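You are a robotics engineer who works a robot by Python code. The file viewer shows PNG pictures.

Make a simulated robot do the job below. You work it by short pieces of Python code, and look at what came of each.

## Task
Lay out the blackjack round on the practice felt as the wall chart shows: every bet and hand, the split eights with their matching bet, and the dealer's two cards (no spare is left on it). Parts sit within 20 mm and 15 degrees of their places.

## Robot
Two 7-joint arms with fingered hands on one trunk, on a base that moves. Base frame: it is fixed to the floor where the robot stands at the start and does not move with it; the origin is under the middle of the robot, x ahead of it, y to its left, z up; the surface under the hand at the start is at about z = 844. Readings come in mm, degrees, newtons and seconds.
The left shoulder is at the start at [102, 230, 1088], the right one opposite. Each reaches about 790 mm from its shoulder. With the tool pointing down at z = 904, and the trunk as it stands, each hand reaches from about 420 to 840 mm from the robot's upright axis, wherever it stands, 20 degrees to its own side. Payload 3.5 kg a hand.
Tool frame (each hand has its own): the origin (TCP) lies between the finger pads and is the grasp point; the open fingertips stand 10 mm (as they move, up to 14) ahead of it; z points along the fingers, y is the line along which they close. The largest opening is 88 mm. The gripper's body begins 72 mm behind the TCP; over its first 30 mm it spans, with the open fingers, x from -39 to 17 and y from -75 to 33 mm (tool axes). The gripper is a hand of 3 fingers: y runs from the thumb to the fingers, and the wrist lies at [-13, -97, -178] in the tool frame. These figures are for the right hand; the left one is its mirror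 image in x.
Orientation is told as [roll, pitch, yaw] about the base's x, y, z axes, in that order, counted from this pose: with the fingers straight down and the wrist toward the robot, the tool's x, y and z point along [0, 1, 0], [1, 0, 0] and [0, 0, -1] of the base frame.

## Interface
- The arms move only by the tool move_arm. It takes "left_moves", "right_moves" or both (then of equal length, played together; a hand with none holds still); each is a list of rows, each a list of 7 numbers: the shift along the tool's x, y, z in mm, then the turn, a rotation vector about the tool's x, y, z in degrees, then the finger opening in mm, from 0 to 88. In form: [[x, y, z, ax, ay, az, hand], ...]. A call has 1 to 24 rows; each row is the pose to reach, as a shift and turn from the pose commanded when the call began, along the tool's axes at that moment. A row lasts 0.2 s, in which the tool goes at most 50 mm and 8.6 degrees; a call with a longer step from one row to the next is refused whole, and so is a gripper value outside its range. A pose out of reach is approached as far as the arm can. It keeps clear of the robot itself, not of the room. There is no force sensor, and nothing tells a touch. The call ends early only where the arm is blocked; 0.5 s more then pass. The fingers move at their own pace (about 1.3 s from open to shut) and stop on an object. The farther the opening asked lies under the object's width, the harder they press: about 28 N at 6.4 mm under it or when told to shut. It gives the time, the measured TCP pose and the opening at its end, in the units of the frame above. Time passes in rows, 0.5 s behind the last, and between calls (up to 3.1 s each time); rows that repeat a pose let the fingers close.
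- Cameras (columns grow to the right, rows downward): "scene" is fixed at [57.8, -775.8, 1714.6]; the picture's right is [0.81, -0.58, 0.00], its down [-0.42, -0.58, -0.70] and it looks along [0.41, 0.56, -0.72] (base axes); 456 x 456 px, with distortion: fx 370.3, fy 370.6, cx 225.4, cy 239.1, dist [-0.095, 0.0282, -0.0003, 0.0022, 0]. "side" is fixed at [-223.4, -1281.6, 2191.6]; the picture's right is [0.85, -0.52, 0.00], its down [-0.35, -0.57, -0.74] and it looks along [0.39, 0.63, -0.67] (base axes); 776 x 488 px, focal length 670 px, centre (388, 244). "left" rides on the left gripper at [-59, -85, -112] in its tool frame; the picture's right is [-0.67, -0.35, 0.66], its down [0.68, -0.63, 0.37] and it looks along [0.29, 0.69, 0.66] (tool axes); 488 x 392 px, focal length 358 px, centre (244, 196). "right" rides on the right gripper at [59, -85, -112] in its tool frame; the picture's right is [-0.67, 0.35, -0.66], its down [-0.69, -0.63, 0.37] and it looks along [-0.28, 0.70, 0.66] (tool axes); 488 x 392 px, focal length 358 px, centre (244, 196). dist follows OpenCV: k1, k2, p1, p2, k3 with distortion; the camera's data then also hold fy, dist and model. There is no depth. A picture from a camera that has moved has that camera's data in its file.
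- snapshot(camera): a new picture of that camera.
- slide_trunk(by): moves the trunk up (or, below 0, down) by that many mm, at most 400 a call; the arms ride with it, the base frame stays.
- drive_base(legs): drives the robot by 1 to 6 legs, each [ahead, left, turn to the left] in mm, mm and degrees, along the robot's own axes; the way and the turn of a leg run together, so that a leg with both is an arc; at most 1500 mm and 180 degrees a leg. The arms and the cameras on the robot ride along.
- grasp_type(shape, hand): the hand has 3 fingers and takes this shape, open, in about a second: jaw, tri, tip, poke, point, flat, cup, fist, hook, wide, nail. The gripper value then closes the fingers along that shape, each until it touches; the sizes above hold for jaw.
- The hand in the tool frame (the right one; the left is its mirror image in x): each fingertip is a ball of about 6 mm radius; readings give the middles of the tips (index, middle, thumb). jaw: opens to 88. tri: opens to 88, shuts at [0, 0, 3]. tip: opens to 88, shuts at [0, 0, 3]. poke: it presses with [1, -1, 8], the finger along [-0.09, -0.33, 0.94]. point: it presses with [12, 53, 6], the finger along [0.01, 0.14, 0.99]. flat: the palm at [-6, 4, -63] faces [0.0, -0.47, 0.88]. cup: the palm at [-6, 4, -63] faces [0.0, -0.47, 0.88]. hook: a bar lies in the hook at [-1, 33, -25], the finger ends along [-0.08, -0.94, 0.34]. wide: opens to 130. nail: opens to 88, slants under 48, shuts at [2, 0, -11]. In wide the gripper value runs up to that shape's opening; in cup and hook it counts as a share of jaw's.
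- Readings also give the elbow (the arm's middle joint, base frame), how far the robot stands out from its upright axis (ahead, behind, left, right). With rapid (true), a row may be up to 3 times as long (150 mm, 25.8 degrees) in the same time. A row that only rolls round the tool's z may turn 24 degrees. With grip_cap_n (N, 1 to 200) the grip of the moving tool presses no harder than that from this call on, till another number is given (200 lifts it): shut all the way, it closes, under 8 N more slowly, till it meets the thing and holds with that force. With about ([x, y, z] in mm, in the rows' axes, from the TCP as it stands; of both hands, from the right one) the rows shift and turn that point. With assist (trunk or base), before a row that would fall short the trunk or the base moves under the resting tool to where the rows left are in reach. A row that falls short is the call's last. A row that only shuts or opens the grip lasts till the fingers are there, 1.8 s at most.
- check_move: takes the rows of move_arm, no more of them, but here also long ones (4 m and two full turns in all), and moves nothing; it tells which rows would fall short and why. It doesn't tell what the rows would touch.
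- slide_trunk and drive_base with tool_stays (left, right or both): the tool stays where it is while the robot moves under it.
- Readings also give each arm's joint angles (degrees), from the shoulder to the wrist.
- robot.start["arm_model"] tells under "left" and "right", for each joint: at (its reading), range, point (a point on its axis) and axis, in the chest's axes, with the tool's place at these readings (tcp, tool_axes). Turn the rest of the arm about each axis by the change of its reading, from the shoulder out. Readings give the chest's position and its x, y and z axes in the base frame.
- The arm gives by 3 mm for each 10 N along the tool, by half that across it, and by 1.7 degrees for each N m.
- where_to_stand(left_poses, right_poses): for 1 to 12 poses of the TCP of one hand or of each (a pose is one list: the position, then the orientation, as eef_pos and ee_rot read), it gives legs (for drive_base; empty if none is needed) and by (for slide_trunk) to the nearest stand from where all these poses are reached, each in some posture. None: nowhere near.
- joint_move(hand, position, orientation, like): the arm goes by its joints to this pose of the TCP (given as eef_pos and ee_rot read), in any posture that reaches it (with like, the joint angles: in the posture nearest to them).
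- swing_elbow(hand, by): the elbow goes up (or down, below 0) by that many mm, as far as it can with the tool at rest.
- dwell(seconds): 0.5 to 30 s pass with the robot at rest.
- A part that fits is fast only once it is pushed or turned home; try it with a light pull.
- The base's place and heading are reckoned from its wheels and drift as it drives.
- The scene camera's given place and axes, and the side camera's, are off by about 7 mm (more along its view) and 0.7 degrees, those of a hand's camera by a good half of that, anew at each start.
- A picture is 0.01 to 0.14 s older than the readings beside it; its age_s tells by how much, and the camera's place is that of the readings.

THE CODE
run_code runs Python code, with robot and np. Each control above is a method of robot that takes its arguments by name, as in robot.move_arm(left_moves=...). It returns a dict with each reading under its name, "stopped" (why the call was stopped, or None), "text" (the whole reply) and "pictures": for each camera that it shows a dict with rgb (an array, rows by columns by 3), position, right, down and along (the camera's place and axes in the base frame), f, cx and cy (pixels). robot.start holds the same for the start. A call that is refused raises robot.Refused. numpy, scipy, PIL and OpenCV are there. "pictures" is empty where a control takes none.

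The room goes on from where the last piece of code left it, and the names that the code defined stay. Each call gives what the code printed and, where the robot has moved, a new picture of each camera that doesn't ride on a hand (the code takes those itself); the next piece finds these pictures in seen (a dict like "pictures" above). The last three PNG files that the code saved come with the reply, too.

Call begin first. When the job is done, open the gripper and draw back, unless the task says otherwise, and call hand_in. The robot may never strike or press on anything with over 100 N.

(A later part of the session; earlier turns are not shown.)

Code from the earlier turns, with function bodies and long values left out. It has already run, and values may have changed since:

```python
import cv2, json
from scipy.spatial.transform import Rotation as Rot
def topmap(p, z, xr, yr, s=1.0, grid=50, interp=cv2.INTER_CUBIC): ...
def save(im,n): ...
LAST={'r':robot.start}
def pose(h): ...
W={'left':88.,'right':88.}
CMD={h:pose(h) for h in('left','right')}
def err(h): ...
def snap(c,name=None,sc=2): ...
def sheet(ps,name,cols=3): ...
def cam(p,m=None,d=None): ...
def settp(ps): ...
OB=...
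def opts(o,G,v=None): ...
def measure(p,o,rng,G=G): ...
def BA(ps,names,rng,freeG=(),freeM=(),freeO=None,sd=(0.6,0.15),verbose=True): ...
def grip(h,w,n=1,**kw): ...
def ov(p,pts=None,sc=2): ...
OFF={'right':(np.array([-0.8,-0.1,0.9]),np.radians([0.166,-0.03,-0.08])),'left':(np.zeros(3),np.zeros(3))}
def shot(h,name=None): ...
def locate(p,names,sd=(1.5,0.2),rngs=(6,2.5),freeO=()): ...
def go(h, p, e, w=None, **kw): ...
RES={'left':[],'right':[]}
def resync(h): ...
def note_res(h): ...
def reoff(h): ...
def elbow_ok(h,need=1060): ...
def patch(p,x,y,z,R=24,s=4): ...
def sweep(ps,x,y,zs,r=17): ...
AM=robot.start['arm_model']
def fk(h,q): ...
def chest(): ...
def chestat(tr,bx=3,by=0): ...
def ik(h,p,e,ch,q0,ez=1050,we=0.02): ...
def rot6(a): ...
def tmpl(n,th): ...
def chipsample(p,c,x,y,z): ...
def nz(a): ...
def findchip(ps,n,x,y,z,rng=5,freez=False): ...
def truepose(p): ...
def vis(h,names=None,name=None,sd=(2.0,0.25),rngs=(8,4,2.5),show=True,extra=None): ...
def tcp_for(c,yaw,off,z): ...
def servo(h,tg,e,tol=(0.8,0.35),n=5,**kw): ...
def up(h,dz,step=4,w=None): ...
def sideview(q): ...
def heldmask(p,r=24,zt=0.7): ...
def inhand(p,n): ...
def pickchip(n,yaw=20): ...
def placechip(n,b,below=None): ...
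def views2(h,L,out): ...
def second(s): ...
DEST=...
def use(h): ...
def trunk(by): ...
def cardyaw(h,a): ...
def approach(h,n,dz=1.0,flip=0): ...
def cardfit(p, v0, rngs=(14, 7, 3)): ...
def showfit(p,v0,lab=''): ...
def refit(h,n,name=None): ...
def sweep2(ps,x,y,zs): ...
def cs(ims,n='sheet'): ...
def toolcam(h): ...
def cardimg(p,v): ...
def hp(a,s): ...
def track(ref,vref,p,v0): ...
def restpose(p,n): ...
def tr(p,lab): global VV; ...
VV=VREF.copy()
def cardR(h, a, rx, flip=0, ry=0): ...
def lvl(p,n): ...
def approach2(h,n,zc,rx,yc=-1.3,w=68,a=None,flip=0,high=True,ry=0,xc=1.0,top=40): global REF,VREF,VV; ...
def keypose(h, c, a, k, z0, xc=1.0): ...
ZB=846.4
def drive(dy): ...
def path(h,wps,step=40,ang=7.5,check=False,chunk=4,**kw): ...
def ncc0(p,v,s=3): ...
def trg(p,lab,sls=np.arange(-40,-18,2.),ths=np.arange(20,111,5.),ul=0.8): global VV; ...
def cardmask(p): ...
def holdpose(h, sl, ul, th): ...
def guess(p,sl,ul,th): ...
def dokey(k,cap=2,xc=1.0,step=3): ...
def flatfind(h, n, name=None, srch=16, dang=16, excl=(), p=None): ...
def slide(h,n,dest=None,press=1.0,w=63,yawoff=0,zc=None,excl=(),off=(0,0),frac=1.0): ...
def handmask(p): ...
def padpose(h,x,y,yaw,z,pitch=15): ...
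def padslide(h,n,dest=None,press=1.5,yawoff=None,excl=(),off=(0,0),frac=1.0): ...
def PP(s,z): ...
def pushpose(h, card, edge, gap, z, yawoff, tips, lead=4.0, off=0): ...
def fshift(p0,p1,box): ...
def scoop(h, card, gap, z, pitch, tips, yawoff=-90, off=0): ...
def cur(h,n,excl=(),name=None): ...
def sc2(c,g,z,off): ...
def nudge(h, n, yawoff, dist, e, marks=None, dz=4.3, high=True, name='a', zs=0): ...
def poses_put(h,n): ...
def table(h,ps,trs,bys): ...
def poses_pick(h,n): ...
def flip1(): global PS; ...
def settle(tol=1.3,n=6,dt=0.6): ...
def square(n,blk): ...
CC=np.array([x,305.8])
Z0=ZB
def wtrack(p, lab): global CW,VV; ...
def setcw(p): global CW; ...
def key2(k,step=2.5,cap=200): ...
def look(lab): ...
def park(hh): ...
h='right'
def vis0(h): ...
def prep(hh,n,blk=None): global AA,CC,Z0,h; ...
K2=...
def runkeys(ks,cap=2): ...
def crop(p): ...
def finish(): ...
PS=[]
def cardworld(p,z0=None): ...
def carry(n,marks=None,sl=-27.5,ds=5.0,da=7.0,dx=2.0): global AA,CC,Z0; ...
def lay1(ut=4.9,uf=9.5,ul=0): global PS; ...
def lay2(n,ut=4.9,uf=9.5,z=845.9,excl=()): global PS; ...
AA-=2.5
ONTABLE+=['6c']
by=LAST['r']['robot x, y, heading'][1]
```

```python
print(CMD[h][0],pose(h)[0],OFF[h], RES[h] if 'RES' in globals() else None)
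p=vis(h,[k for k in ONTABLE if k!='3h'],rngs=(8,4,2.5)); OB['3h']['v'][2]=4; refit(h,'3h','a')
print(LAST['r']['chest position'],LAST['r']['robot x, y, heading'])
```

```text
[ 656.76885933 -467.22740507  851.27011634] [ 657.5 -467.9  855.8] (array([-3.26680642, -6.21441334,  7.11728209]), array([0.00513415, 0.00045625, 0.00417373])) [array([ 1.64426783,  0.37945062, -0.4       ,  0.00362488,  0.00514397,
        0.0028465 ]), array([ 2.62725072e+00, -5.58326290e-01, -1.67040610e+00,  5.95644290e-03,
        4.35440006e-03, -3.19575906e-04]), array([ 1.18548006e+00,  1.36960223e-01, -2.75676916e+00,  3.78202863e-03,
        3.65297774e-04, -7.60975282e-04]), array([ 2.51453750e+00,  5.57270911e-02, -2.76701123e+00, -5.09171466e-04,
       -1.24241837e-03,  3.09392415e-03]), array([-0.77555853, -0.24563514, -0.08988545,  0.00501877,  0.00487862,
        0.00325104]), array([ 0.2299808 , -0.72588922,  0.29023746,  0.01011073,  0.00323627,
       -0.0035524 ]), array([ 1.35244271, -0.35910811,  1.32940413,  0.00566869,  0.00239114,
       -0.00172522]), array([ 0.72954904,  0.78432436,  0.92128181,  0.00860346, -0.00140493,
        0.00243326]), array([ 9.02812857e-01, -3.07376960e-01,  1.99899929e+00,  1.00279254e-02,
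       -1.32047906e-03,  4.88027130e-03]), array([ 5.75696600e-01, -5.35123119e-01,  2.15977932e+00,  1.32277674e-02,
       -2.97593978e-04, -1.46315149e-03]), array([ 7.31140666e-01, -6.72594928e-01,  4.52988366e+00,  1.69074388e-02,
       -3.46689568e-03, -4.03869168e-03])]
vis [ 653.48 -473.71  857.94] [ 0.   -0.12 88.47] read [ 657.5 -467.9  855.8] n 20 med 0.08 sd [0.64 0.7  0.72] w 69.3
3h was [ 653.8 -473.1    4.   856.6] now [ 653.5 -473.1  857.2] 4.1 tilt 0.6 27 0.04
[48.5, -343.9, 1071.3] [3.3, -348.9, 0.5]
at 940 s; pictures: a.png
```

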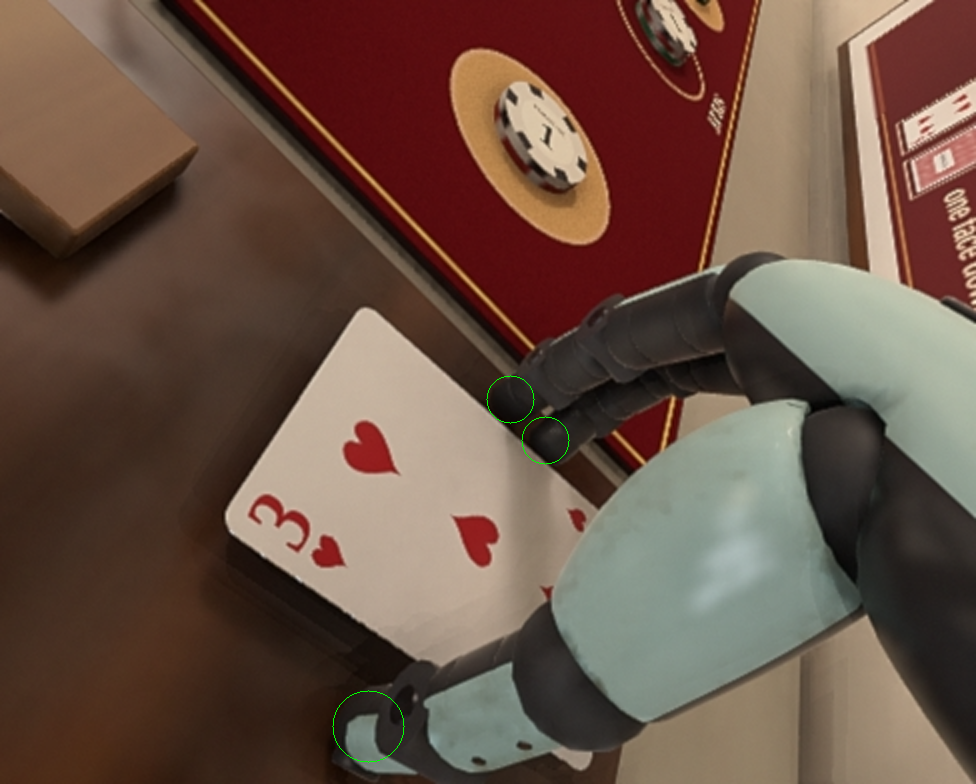

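```python
print(np.round(AM['right']['range']).tolist(),LAST['r']['right_fingertips'])
for dz in(4,2,2,3):
    up(h,dz,2); p=shot(h); print('cmd',CMD[h][0].round(1),'read',pose(h)[0],err(h)[1],'cardfit',cardfit(p,np.array([0,0.5,CMD[h][0][2]-854.7,0,0,-5.7]))[0].round(2),p['tips'].tolist(),LAST['r']['right_joint angles'])
s2=snap('side'); save(cv2.resize(s2['rgb'][270:400,440:620],None,fx=6,fy=6,interpolation=cv2.INTER_CUBIC),'b'); save(ov(p),'a')
```

```text
[[-66.0, 170.0], [-23.0, 147.0], [-147.0, 147.0], [2.0, 144.0], [-164.0, 164.0], [-164.0, 164.0], [-172.0, 172.0]] [[4.8, 40.5, 3.6], [-8.7, 38.7, 3.0], [0.3, -41.4, 3.0]]
cmd [ 656.8 -467.2  855.3] read [ 657.9 -467.5  856.2] [ 0.68  0.11 -0.13] cardfit [ 0.38 -0.02  0.86 -0.18  0.14 -5.57] [[4.6, 38.7, 4.1], [-10.1, 39.8, 3.8], [0.1, -38.8, 2.7]] [88.9, 41.3, -63.6, 50.3, 140.8, -86.0, -41.7]
cmd [ 656.8 -467.2  857.3] read [ 657.6 -467.3  856.4] [ 0.28  0.22 -0.23] cardfit [ 0.31  1.55  0.8  -0.56 -0.28 -5.29] [[5.1, 41.0, 2.6], [-9.1, 40.8, 2.8], [-0.6, -42.5, 2.6]] [89.1, 41.4, -63.8, 50.7, 140.6, -86.2, -41.2]
cmd [ 656.8 -467.2  859.3] read [ 657.2 -467.   858.4] [ 0.19  0.33 -0.03] cardfit [-0.41  1.61  2.36 -0.6  -0.2  -5.24] [[5.4, 38.6, 2.7], [-9.1, 40.8, 2.8], [-0.4, -41.5, 2.6]] [89.1, 41.6, -63.8, 51.1, 140.6, -86.3, -40.9]
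cmd [ 656.8 -467.2  862.3] read [ 658.1 -466.7  861.1] [ 0.28  0.32 -0.03] cardfit [ 0.26  2.06  5.51 -0.89 -0.22 -5.34] [[5.4, 38.6, 2.7], [-9.0, 39.6, 2.9], [-0.4, -41.5, 2.6]] [89.4, 41.6, -63.7, 50.8, 140.9, -86.7, -40.8]
at 943 s; pictures: scene, side, b.png, a.png
```

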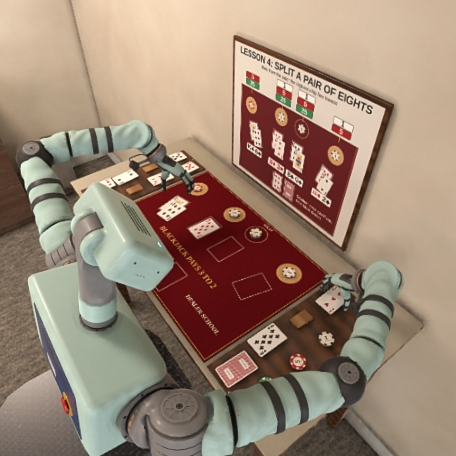

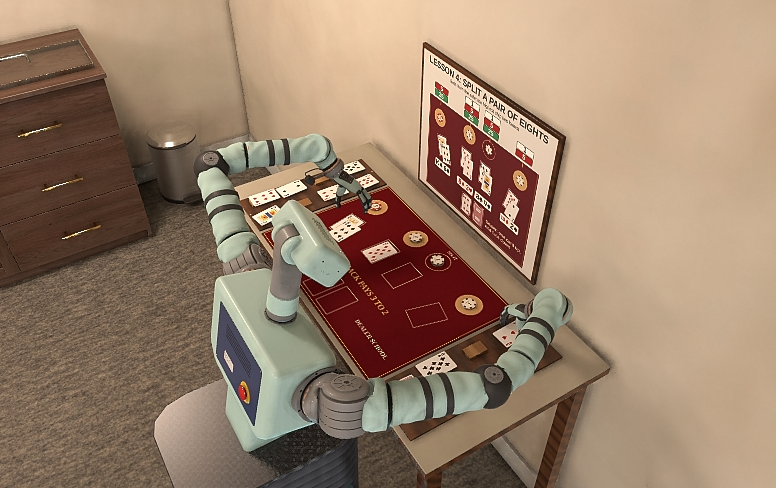

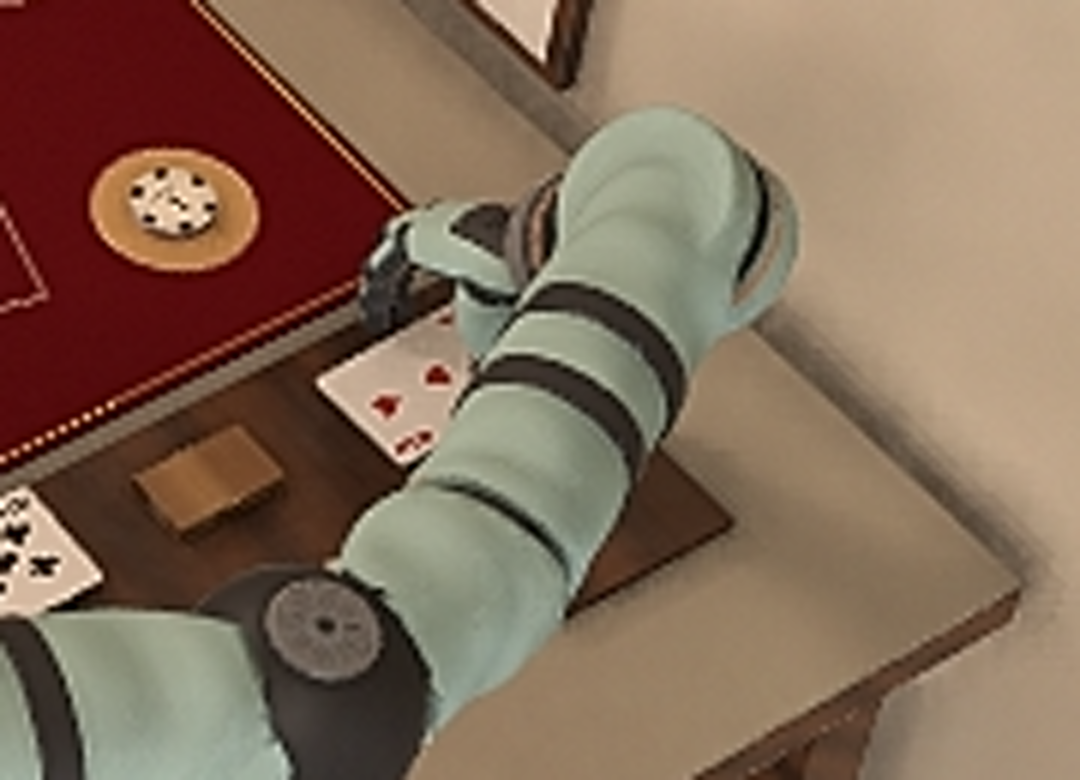

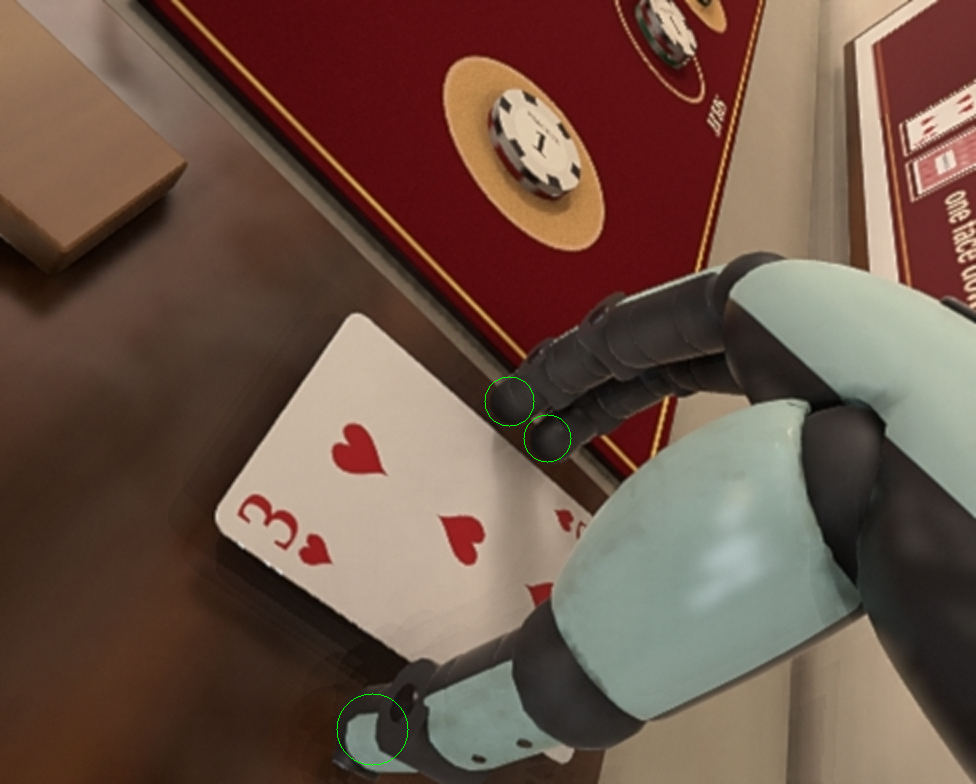

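```python
up(h,45,12); OFF[h]=(OFF[h][0]*[1,1,0]+[0,0,0.3],OFF[h][1]); p=vis(h,[k for k in ONTABLE if k!='3h'],rngs=(12,6,3),sd=(3,.4)); p=refit(h,'3h','a')
save(topmap(cam(p)|{'rgb':p['rgb']},846.4,(580,720),(-530,-380),s=6,grid=20),'b')
```

```text
vis [ 651.79 -472.17  906.1 ] [2.900e-01 7.000e-02 8.789e+01] read [ 656.5 -466.   905.6] n 44 med 0.07 sd [0.38 0.46 0.64] w 69.1
3h was [ 653.5 -473.1    4.1  856.6] now [ 651.4 -471.3  857.3] 2.9 tilt 0.8 42 0.01
at 944 s; pictures: scene, side, a.png, b.png
```

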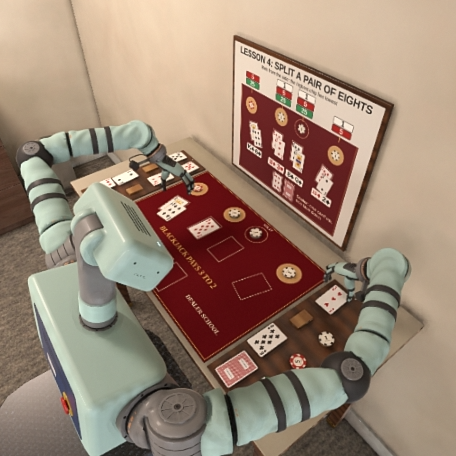

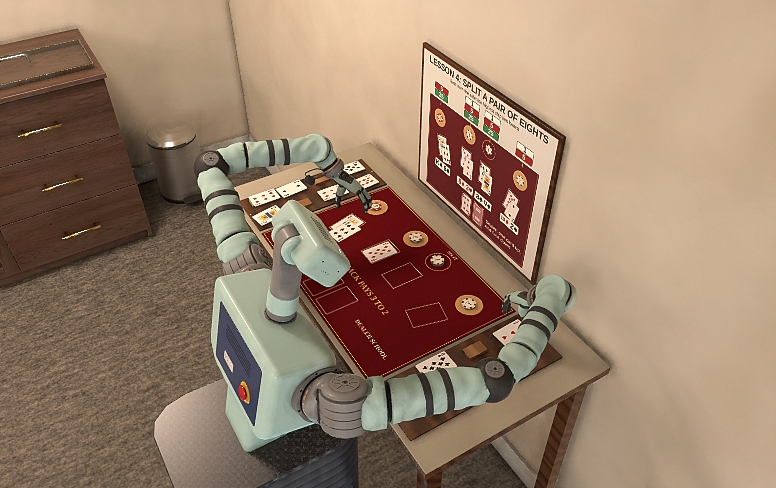

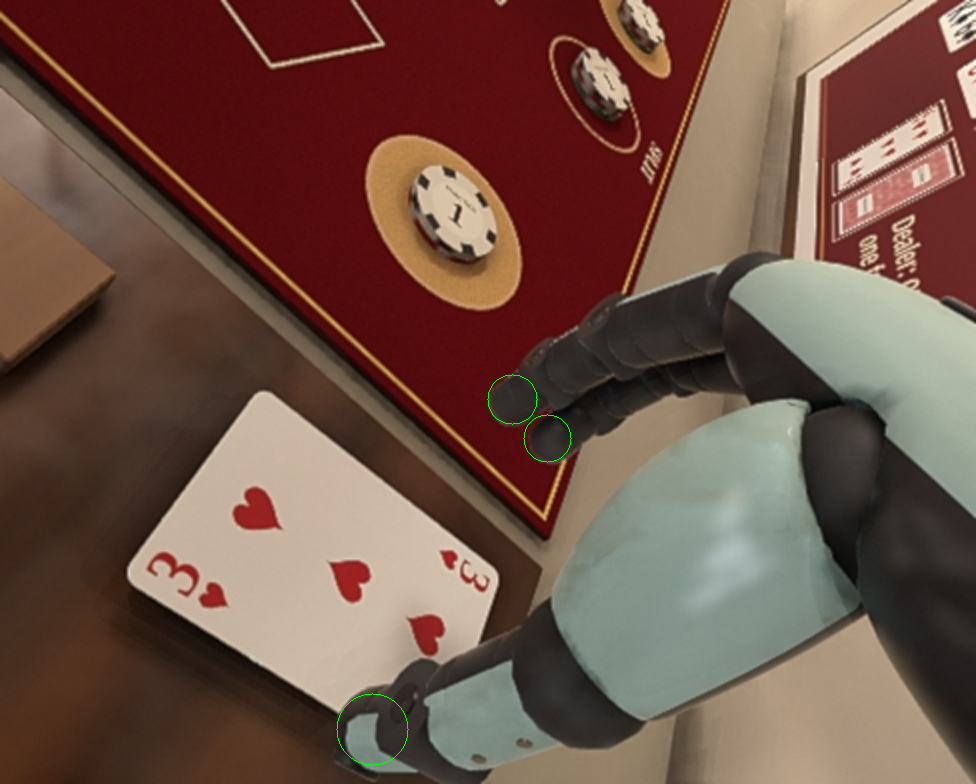

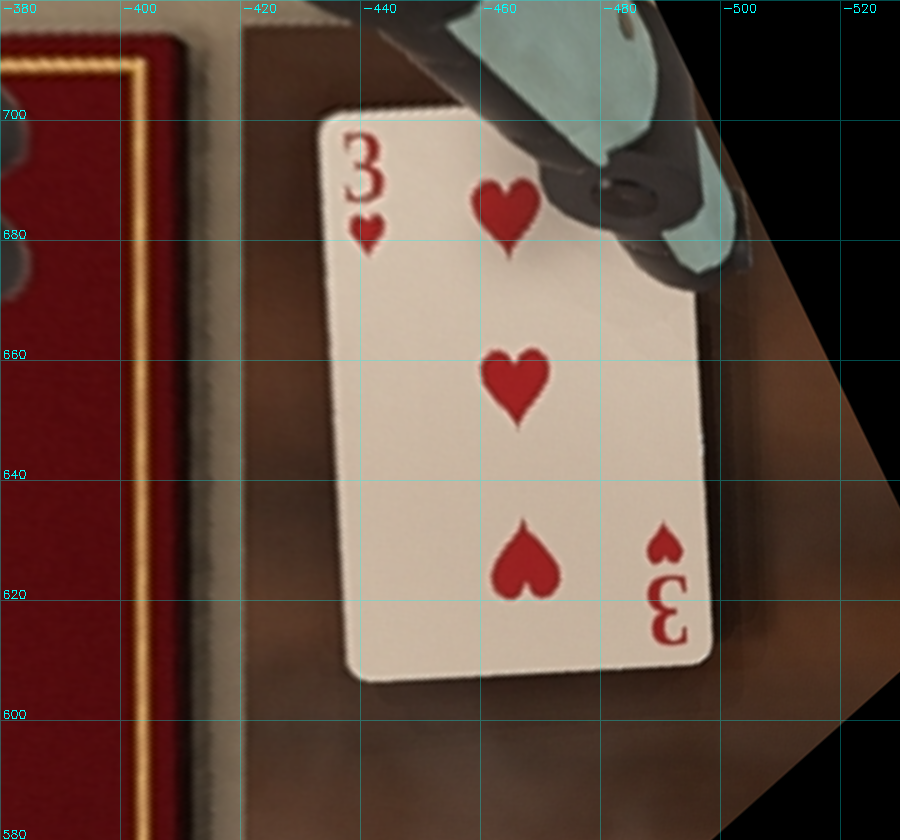

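```python
p=square('3h',(653.0,-473.1,-4.5)); print(err(h))
def seat(n,a=None,y=None):
    global CC,AA,Z0
    x,y0,a0,z=OB[n]['v']; a=a0 if a is None else a
    p=approach2(h,n,1.0,-0.2,yc=0,w=68,xc=1,a=a,high=False,top=14)
    CC=np.array([x,y0 if y is None else y]); AA=a; Z0=ZB; save(ov(p),'a'); setcw(p); print('lag',err(h)[0]); return p
up(h,10,5); p=seat('3h')
```

```text
vis [ 651.68 -472.17  858.68] [-1.50e-01 -6.00e-02  8.94e+01] read [ 658.2 -466.8  859.1] n 31 med 0.09 sd [0.11 0.31 0.51] w 75.1
57.6
3h was [ 653.  -473.1   -4.5  856.6] now [ 651.5 -473.   857.1] 0.0 tilt 0.2 28 0.04
(array([ 0.1, -0.4, -2.3]), array([0.15, 0.16, 0.18]))
rest pose in tool [-1.07 -0.21  0.95 -0.31 -0.01  0.41] cardfit [-1.04 -0.24  0.89 -0.42  0.08  0.44] elbow 1045.9
lag [-0.4  0.7 -0.8]
at 955 s; pictures: scene, side, a.png
```

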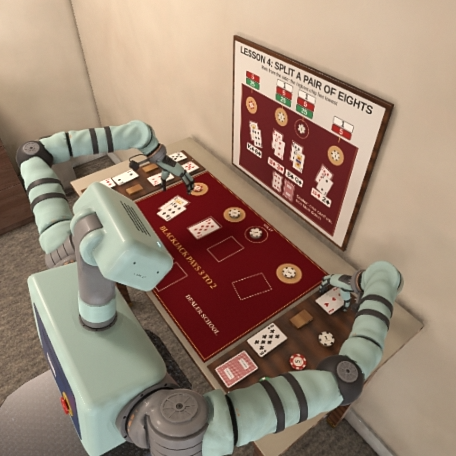

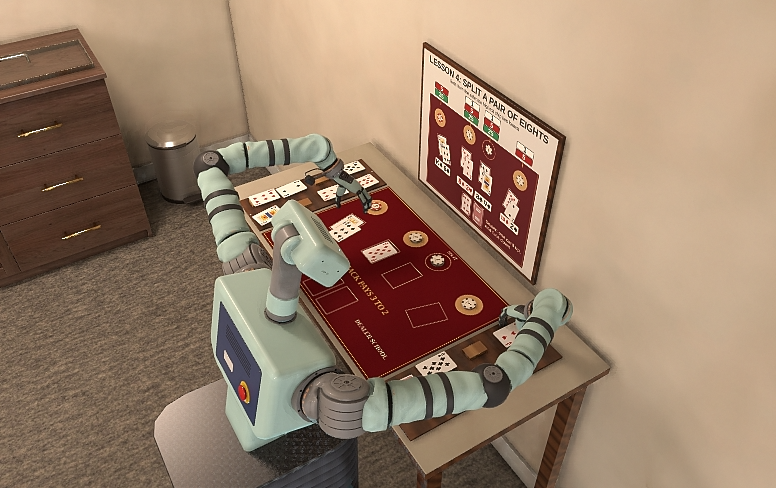

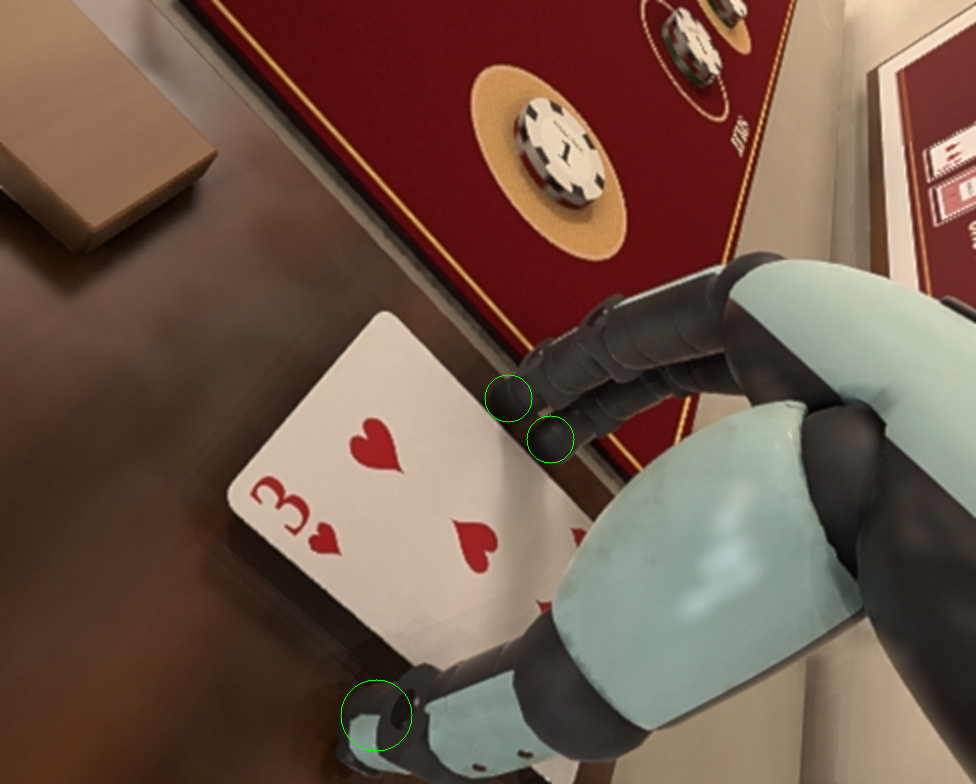

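```python
PS=[]; ok=runkeys(K2) and finish(); print(ok,LAST['r'][h+'_elbow']); sheet([crop(q) for q in PS],'sheet',5)
```

```text
(-35.5, 7.2, 35, 6.8) ncc 1.0 w 58.7 / 58.5  low [-28.    9.4] high [29.1  9.4] tilt 0.0 along 0.2 yaw 0.6 th [-34.4   7.4] f [35.7  5.8] [37.1  6.4]
(-34, 7.3, 30.5, 6.9) ncc 1.0 w 53.3 / 52.5  low [-26.   10.2] high [30.6 18.3] tilt 8.2 along 1.0 yaw 3.2 th [-32.8   7.6] f [32.5  6.4] [34.1  6.6]
(-33.5, 7.5, 27, 7.2) ncc 0.98 w 50.4 / 48.5  low [-28.6  20.8] high [28.2 18.9] tilt -1.9 along -0.5 yaw 5.6 th [-31.    7.7] f [31.   6.7] [31.5  6.3]
(-33, 7.7, 23.5, 15) ncc 0.98 w 46.7 / 45.0  low [-33.2  24.8] high [23.6 27. ] tilt 2.2 along -1.1 yaw 7.0 th [-31.    8.9] f [26.5 14.5] [27.1 15.1]
(-33, 7.8, 19.5, 19) ncc 0.98 w 44.7 / 41.7  low [-36.1  25.4] high [20.4 31.7] tilt 6.3 along -1.4 yaw 7.2 th [-31.6   8.7] f [22.9 19.7] [21.9 18.8]
(-32.5, 7.8, 16.5, 19) ncc 0.98 w 43.8 / 38.3  low [-37.6  25.2] high [18.8 32. ] tilt 6.8 along -1.2 yaw 7.0 th [-32.8   8.3] f [21.5 20.2] [20.5 19.2]
(-32.3, 8.5, 12.5, 19.3) ncc 0.98 w 35.3 / 34.1  low [-17.4  11.2] high [39.1 11.2] tilt -0.0 along -3.3 yaw -8.6 th [-31.9   9.3] f [12.5 18.9] [12.8 18.9]
(-31.5, 10.5, 6, 20.5) ncc 0.98 w 27.5 / 26.8  low [-17.8  10.9] high [38.7 10.8] tilt -0.1 along -3.5 yaw -8.7 th [-32.1  10.7] f [ 5.3 19.7] [ 7.4 21. ]
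(-31, 13, 1, 21.5) ncc 0.98 w 22.3 / 21.1  low [-18.3  11.3] high [38.2 11.2] tilt -0.1 along -3.5 yaw -8.7 th [-31.7  13.5] f [ 0.8 21.3] [ 2.  20.7]
(-31, 15, -5, 21.5) ncc 0.98 w 15.4 / 14.8  low [-17.7  11.3] high [38.8 11.2] tilt -0.1 along -3.4 yaw -8.6 th [-32.  16.] f [-4.8 21. ] [-4.1 21. ]
(-30, 17.5, -11, 21) ncc 0.98 w 9.6 / 7.3  low [-18.7  11.8] high [37.9 11.5] tilt -0.3 along -3.4 yaw -8.2 th [-31.6  17.8] f [-9.7 20.1] [-10.2  20.7]
(-28.5, 20.5, -16.5, 20.5) ncc 0.99 w 0.0 / 0  low [-18.4  11.3] high [38.2 11. ] tilt -0.3 along -3.2 yaw -8.2 th [-26.3  20.8] f [-19.   20.5] [-19.   20.7]
shut ncc 0.99 w 0.0 / 0  low [-18.   11.8] high [38.6 11.4] tilt -0.4 along -3.5 yaw -8.2 th [-25.8  20.8] f [-18.9  20.1] [-20.1  21.5]
lift v [-6.19 47.22 19.7   9.14 -6.67  7.93] ncc 0.345 finger edge y,z [75.2 24. ] thumb edge [19.3 15.4] w 0.0 tips [[3.2, 3.0], [2.0, 1.6], [-3.7, 2.3]]
False [393.5, -677.5, 1040.7]
at 976 s; pictures: scene, side, sheet.png
```

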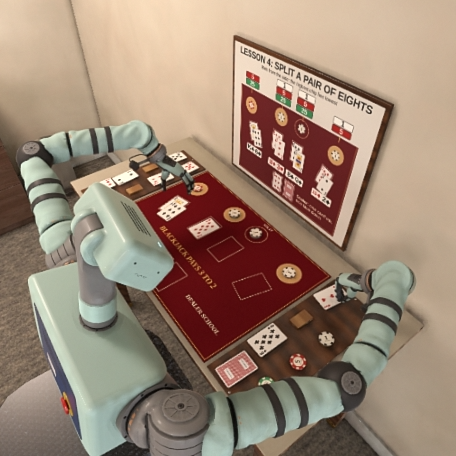

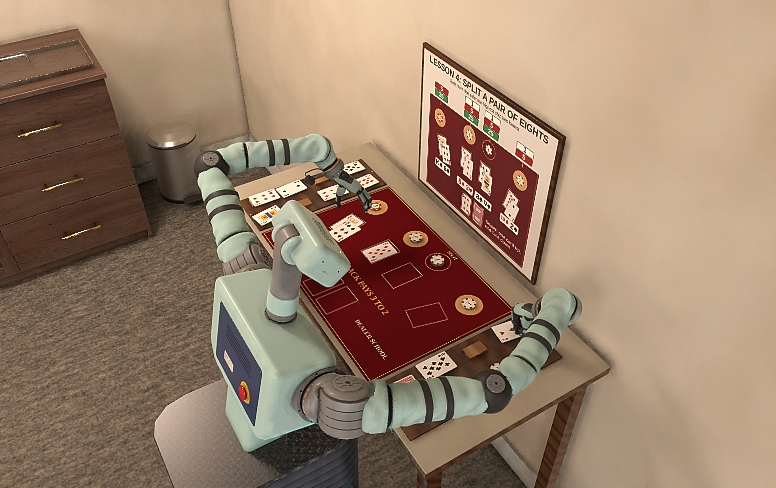

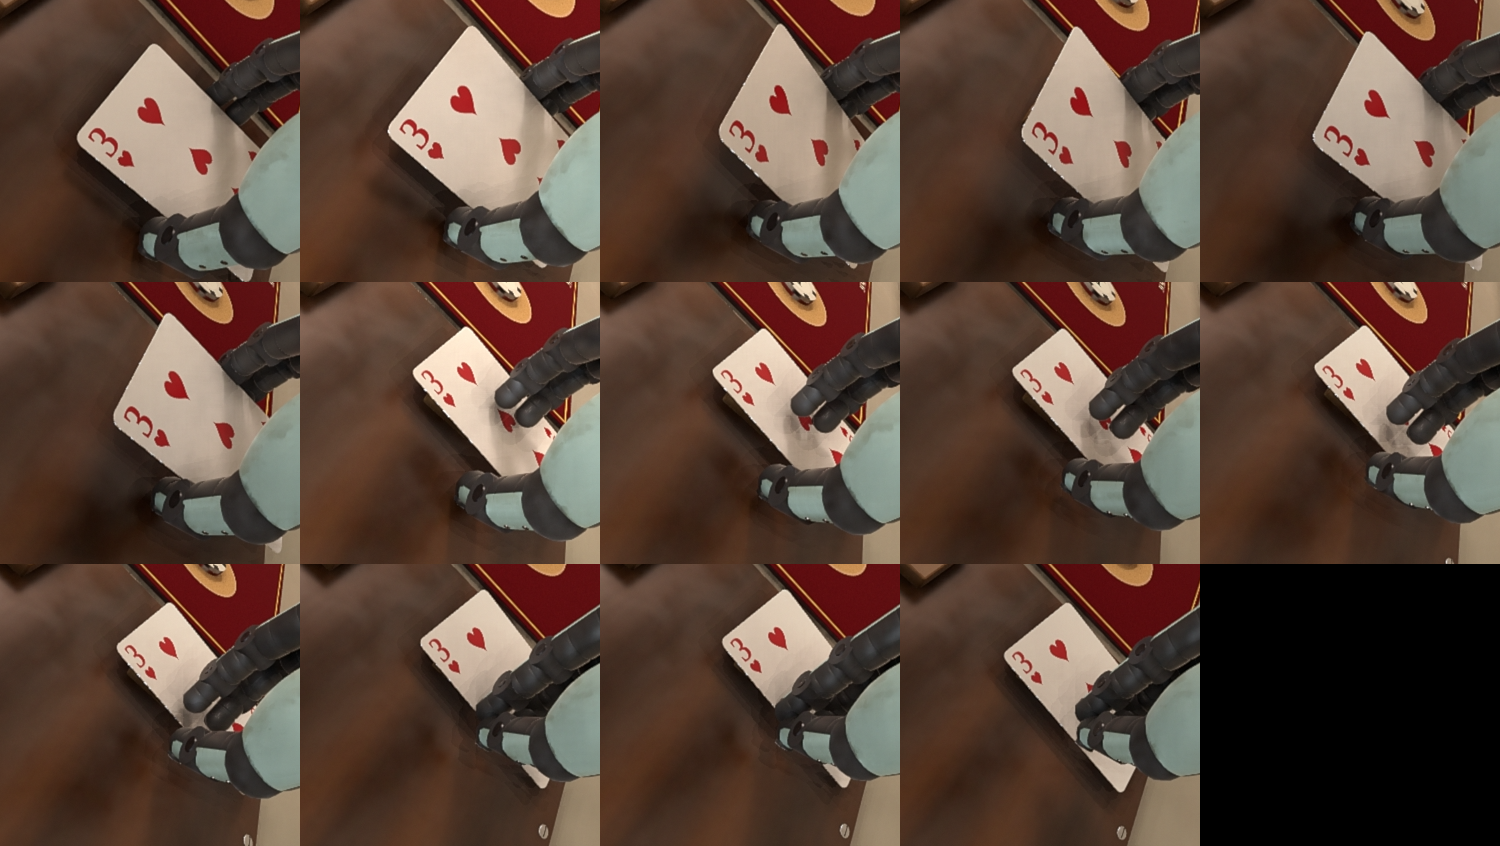

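```python
up(h,15,8); OB['3h']['v'][:3]=[654.9,-462.7,-8.3]
go(h,[654.9,-462.7,900],cardR(h,-5,0,0,0),74,step=12,grip_cap_n=200); vis(h,[k for k in ONTABLE if k!='3h']); refit(h,'3h')
p=square('3h',(653.5,-473.1,2.5)); print(err(h))
```

```text
elbow 1043.9 -> 1110.4
vis [ 655.32 -462.51  899.01] [-2.000e-02 -3.900e-01  8.478e+01] read [ 661.7 -458.1  897. ] n 39 med 0.1 sd [0.35 0.43 0.59] w 76.5
3h was [ 654.9 -462.7   -8.3  856.6] now [ 655.4 -461.8  857.6] -8.5 tilt 0.8 42 0.06
vis [ 654.66 -462.35  858.98] [ 6.000e-02 -8.000e-02  8.699e+01] read [ 660.4 -456.7  859.1] n 31 med 0.07 sd [0.11 0.35 0.54] w 76.5
57.8
3h was [ 653.5 -473.1    2.5  856.6] now [ 658.  -472.4  857.5] 2.2 tilt 0.6 26 0.02
(array([ 0.4, -0.5, -2.8]), array([ 0.31,  0.24, -0.06]))
at 987 s; pictures: scene, side, a.png
```

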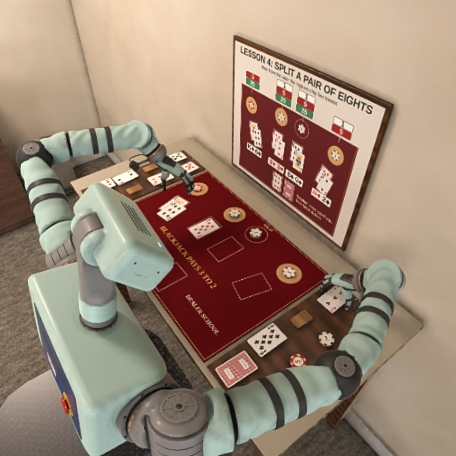

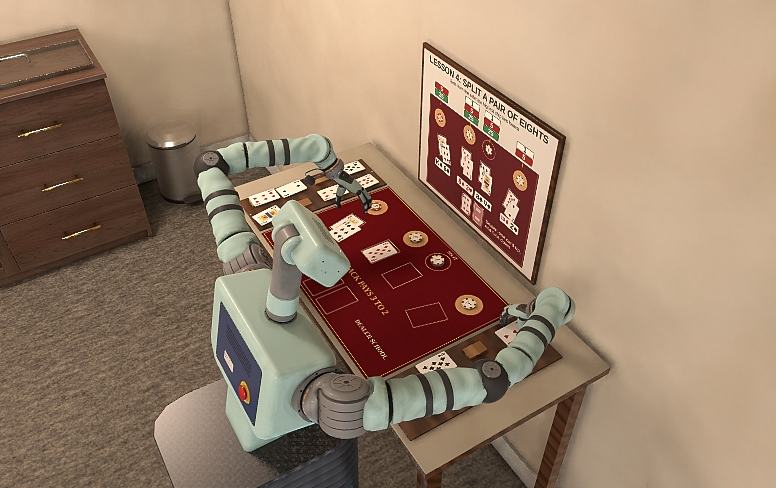

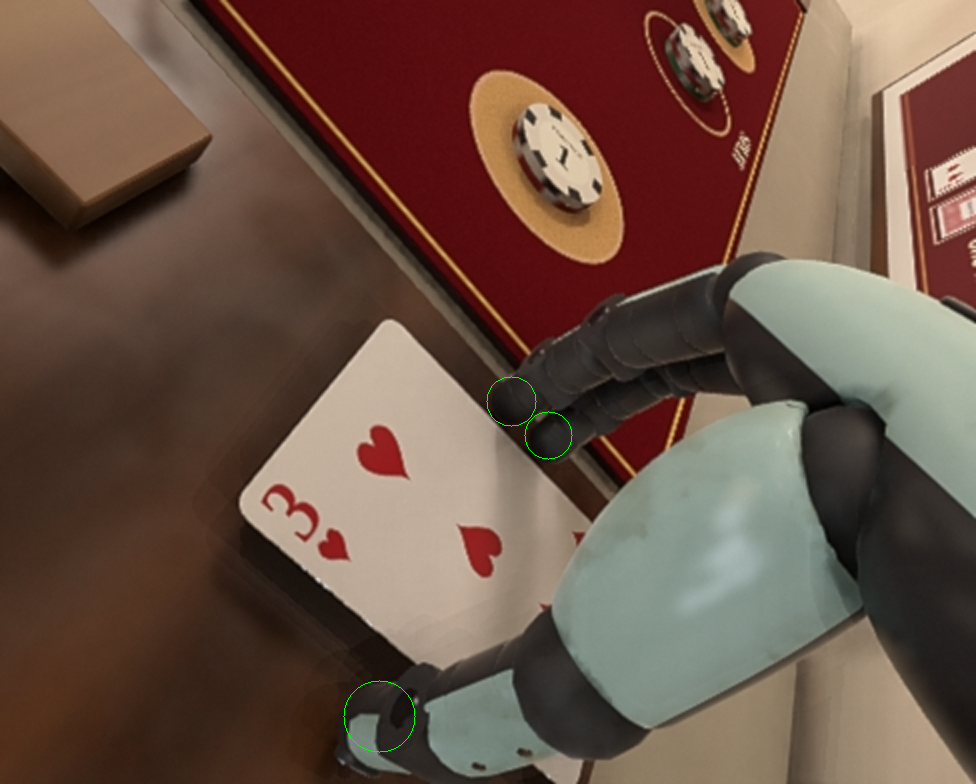

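```python
K3=[(-35.7,12.5,35.5,7.0),(-34.3,11.8,32,7.0),(-34,10.3,29,7.0),(-33.5,8.5,26.2,7.4),(-33,7.7,23,15),(-33,7.8,19.3,19),(-32.5,7.8,16.2,19),(-32.3,8.5,12.5,19.3),(-31.5,10.5,6,20.5),(-31,13,1,21.5),(-31,15,-5,21.5),(-30,17.5,-11,21)]
def edges():
    c,Rc=CW; return (c-28.6*Rc[:,1])[2]-Z0,np.degrees(np.arcsin(Rc[2,1]))
def runkeys(ks,cap=2):
    for i,k in enumerate(ks):
        dokey(k,cap=cap); settle(); p=shot(h); PS.append(p); print('lag',err(h)[0][2],end=' '); c=wtrack(p,str(k)); ul,th=edges()
        if c<.6 or p['w']-W[h]>6 or ul>13.5 or (k[2]<27 and th<14): print('STOP'); return False
    return True
up(h,10,5); p=seat('3h',a=0.5,y=-472.8)
PS=[]; ok=runkeys(K3[:4]); sheet([crop(q) for q in PS],'sheet',4)
```

```text
rest pose in tool [-0.54 -0.14  0.49 -0.4   0.03 -1.36] cardfit [-0.48 -0.25  0.41 -0.34  0.35 -1.32] elbow 1045.2
lag [ 2.   0.4 -1.6]
lag -1.8 (-35.7, 12.5, 35.5, 7.0) ncc 1.0 w 60.4 / 59.4  low [-28.1  10.4] high [29.1  9.8] tilt -0.6 along -0.3 yaw 2.3 th [-35.9  11.5] f [36.6  6.6] [36.7  6.5]
lag -2.0 (-34.3, 11.8, 32, 7.0) ncc 1.0 w 54.9 / 54.5  low [-28.6   8.9] high [28.5 12.1] tilt 3.3 along 0.1 yaw 0.9 th [-33.4  12.3] f [33.2  4.8] [32.5  6.1]
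lag -1.9 (-34, 10.3, 29, 7.0) ncc 1.0 w 51.8 / 51.1  low [-29.   7.] high [27.5 15.8] tilt 8.8 along -0.0 yaw 1.6 th [-34.    9.8] f [28.9  6.5] [29.8  6.2]
lag -3.0 (-33.5, 8.5, 26.2, 7.4) ncc 1.0 w 51.5 / 47.7  low [-28.9   5.2] high [26.5 19.6] tilt 14.6 along 0.1 yaw 1.8 th [-32.6   7.5] f [30.2  7.1] [29.8  7.4]
at 998 s; pictures: scene, side, a.png, sheet.png
```

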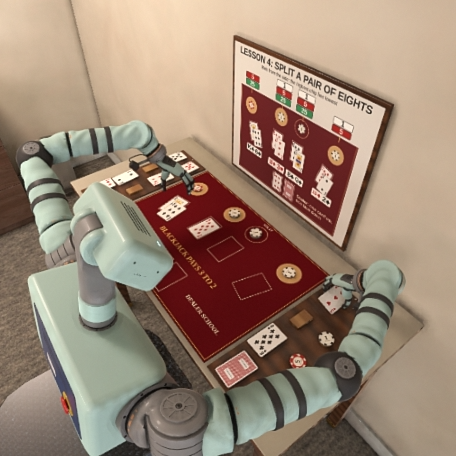

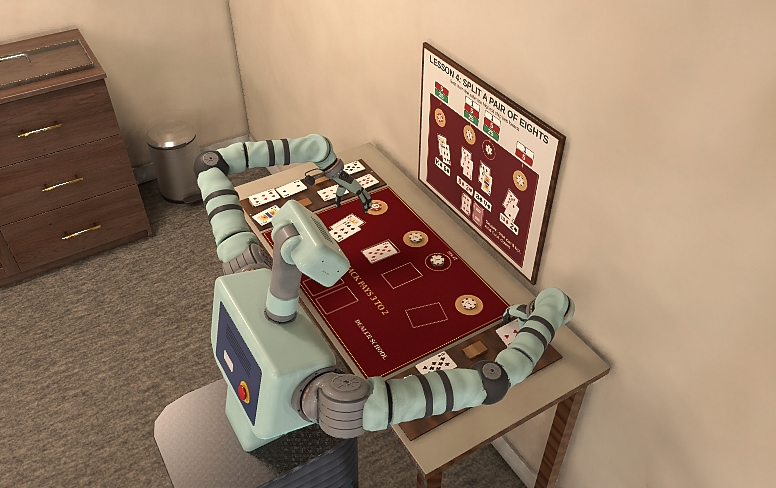

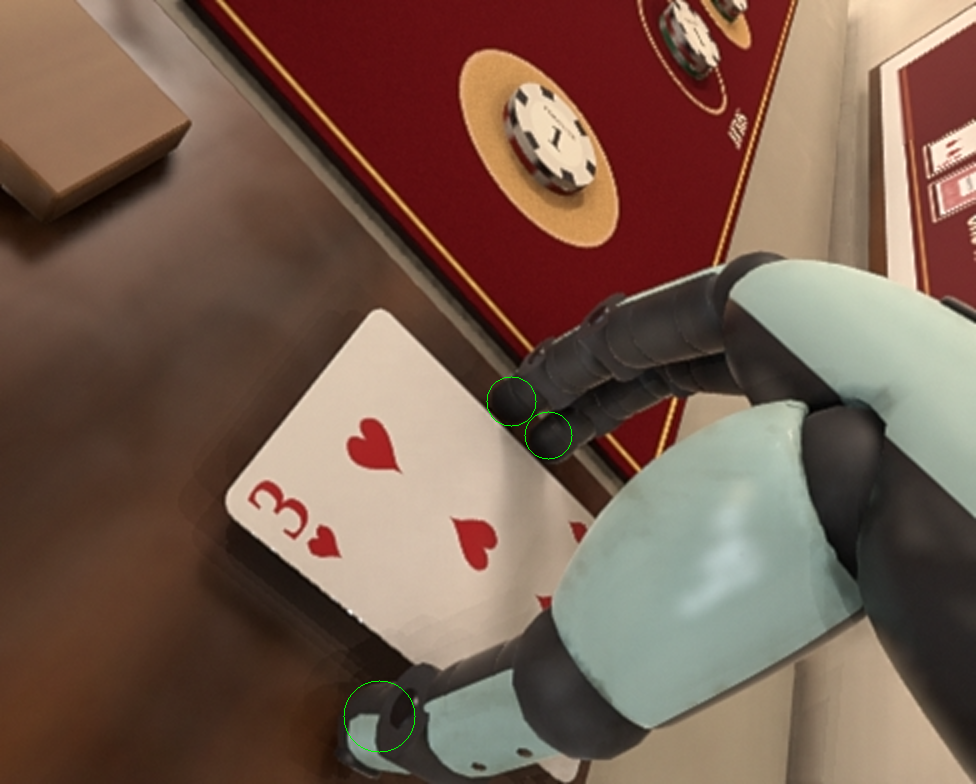

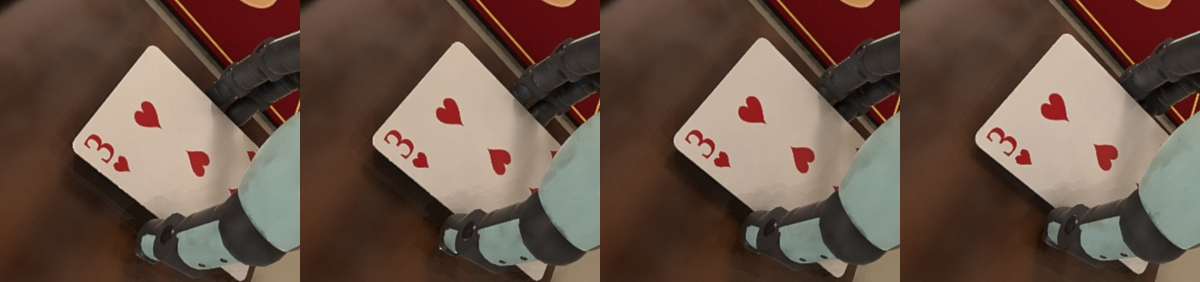

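```python
PS=[]; ok=runkeys([(-33.3,7.8,25,12)]+K3[4:7]); sheet([crop(q) for q in PS],'sheet',4)
```

```text
lag -1.4 (-33.3, 7.8, 25, 12) ncc 1.0 w 51.2 / 46.5  low [-29.5   4. ] high [25.2 20.8] tilt 17.1 along 0.4 yaw 2.5 th [-32.9   6.8] f [29.7 12.1] [29.3 12.4]
lag -1.5 (-33, 7.7, 23, 15) ncc 0.99 w 47.4 / 44.5  low [-35.8   1.2] high [18.6 18.8] tilt 17.9 along -0.0 yaw 0.9 th [-33.2   7.7] f [24.4 15. ] [25.6 14.1]
lag -1.8 (-33, 7.8, 19.3, 19) ncc 0.98 w 39.9 / 41.5  low [-33.5   1.6] high [15.5 31.2] tilt 31.2 along 0.0 yaw 1.6 th [-31.8   8.2] f [18.3 18. ] [19.  18.8]
lag -2.3 (-32.5, 7.8, 16.2, 19) ncc 0.98 w 36.4 / 38.0  low [-32.5   1.6] high [12.9 36.4] tilt 37.4 along -0.1 yaw 1.6 th [-30.6   7.9] f [15.  18.3] [17.  18.9]
at 1006 s; pictures: scene, side, sheet.png
```

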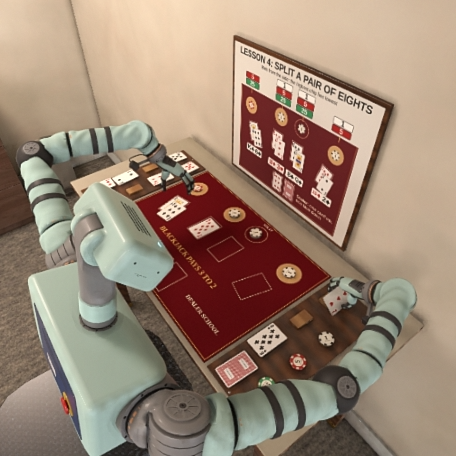

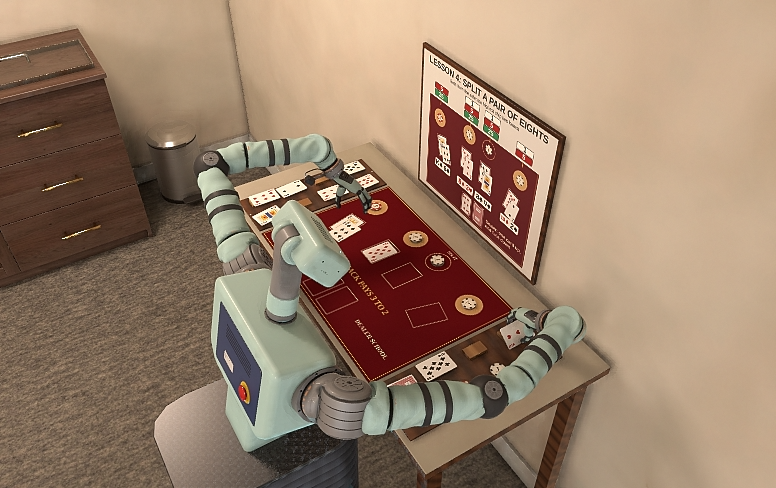

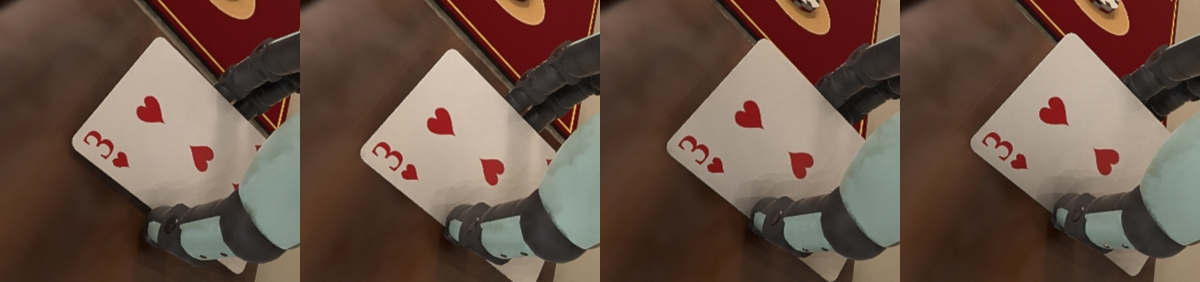

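```python
PS=[]; ok=runkeys(K3[7:]) and finish(); print(ok,LAST['r'][h+'_elbow']); sheet([crop(q) for q in PS],'sheet',4)
```

```text
lag -2.3 (-32.3, 8.5, 12.5, 19.3) ncc 0.97 w 32.9 / 34.1  low [-30.6   2.2] high [ 9.3 43.1] tilt 45.6 along 0.2 yaw 2.3 th [-30.5   8.6] f [11.9 19.1] [12.4 19.2]
lag -2.0 (-31.5, 10.5, 6, 20.5) ncc 0.96 w 27.5 / 26.8  low [-30.2   1.6] high [ 3.5 47.9] tilt 53.9 along 0.3 yaw 3.4 th [-30.2  11.9] f [ 5.5 20.5] [ 7.4 20.4]
lag -2.8 (-31, 13, 1, 21.5) ncc 0.96 w 21.6 / 21.1  low [-29.7   1.4] high [-1.1 50.8] tilt 59.8 along 0.5 yaw 5.9 th [-29.9  13.8] f [-0.7 20.8] [ 1.9 21.5]
lag -4.3 (-31, 15, -5, 21.5) ncc 0.96 w 14.2 / 14.8  low [-28.3   1.5] high [-6.7 54.4] tilt 67.6 along 0.2 yaw 8.8 th [-29.4  16.1] f [-6.6 19.9] [-5.2 21.4]
lag -3.0 (-30, 17.5, -11, 21) ncc 0.97 w 8.5 / 7.3  low [-29.2   1.6] high [-9.3 55. ] tilt 69.2 along 0.6 yaw 11.1 th [-29.   18.6] f [-10.8  20.5] [-11.3  20.4]
lag -1.8 (-28.5, 20.5, -16.5, 20.5) ncc 0.92 w 0.0 / 0.0  low [-25.9   3.3] high [-22.8  60.4] tilt 86.9 along -0.3 yaw 8.0 th [-28.2  20. ] f [-20.5  19.5] [-18.2  19.6]
shut ncc 0.94 w 0.0 / 0  low [-25.6   2.2] high [-20.3  59.2] tilt 84.7 along -0.4 yaw 1.9 th [-28.2  20. ] f [-18.8  19. ] [-18.2  19.6]
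lift v [ -1.5   -0.56  -7.2  -84.71   1.72  -0.65] ncc 0.95 finger edge y,z [  2.1 -35.7] thumb edge [-3.2 21.3] w 0.0 tips [[3.3, 4.1], [3.9, 3.5], [-6.1, 3.1]]
True [397.7, -668.0, 1040.7]
at 1017 s; pictures: scene, side, sheet.png
```

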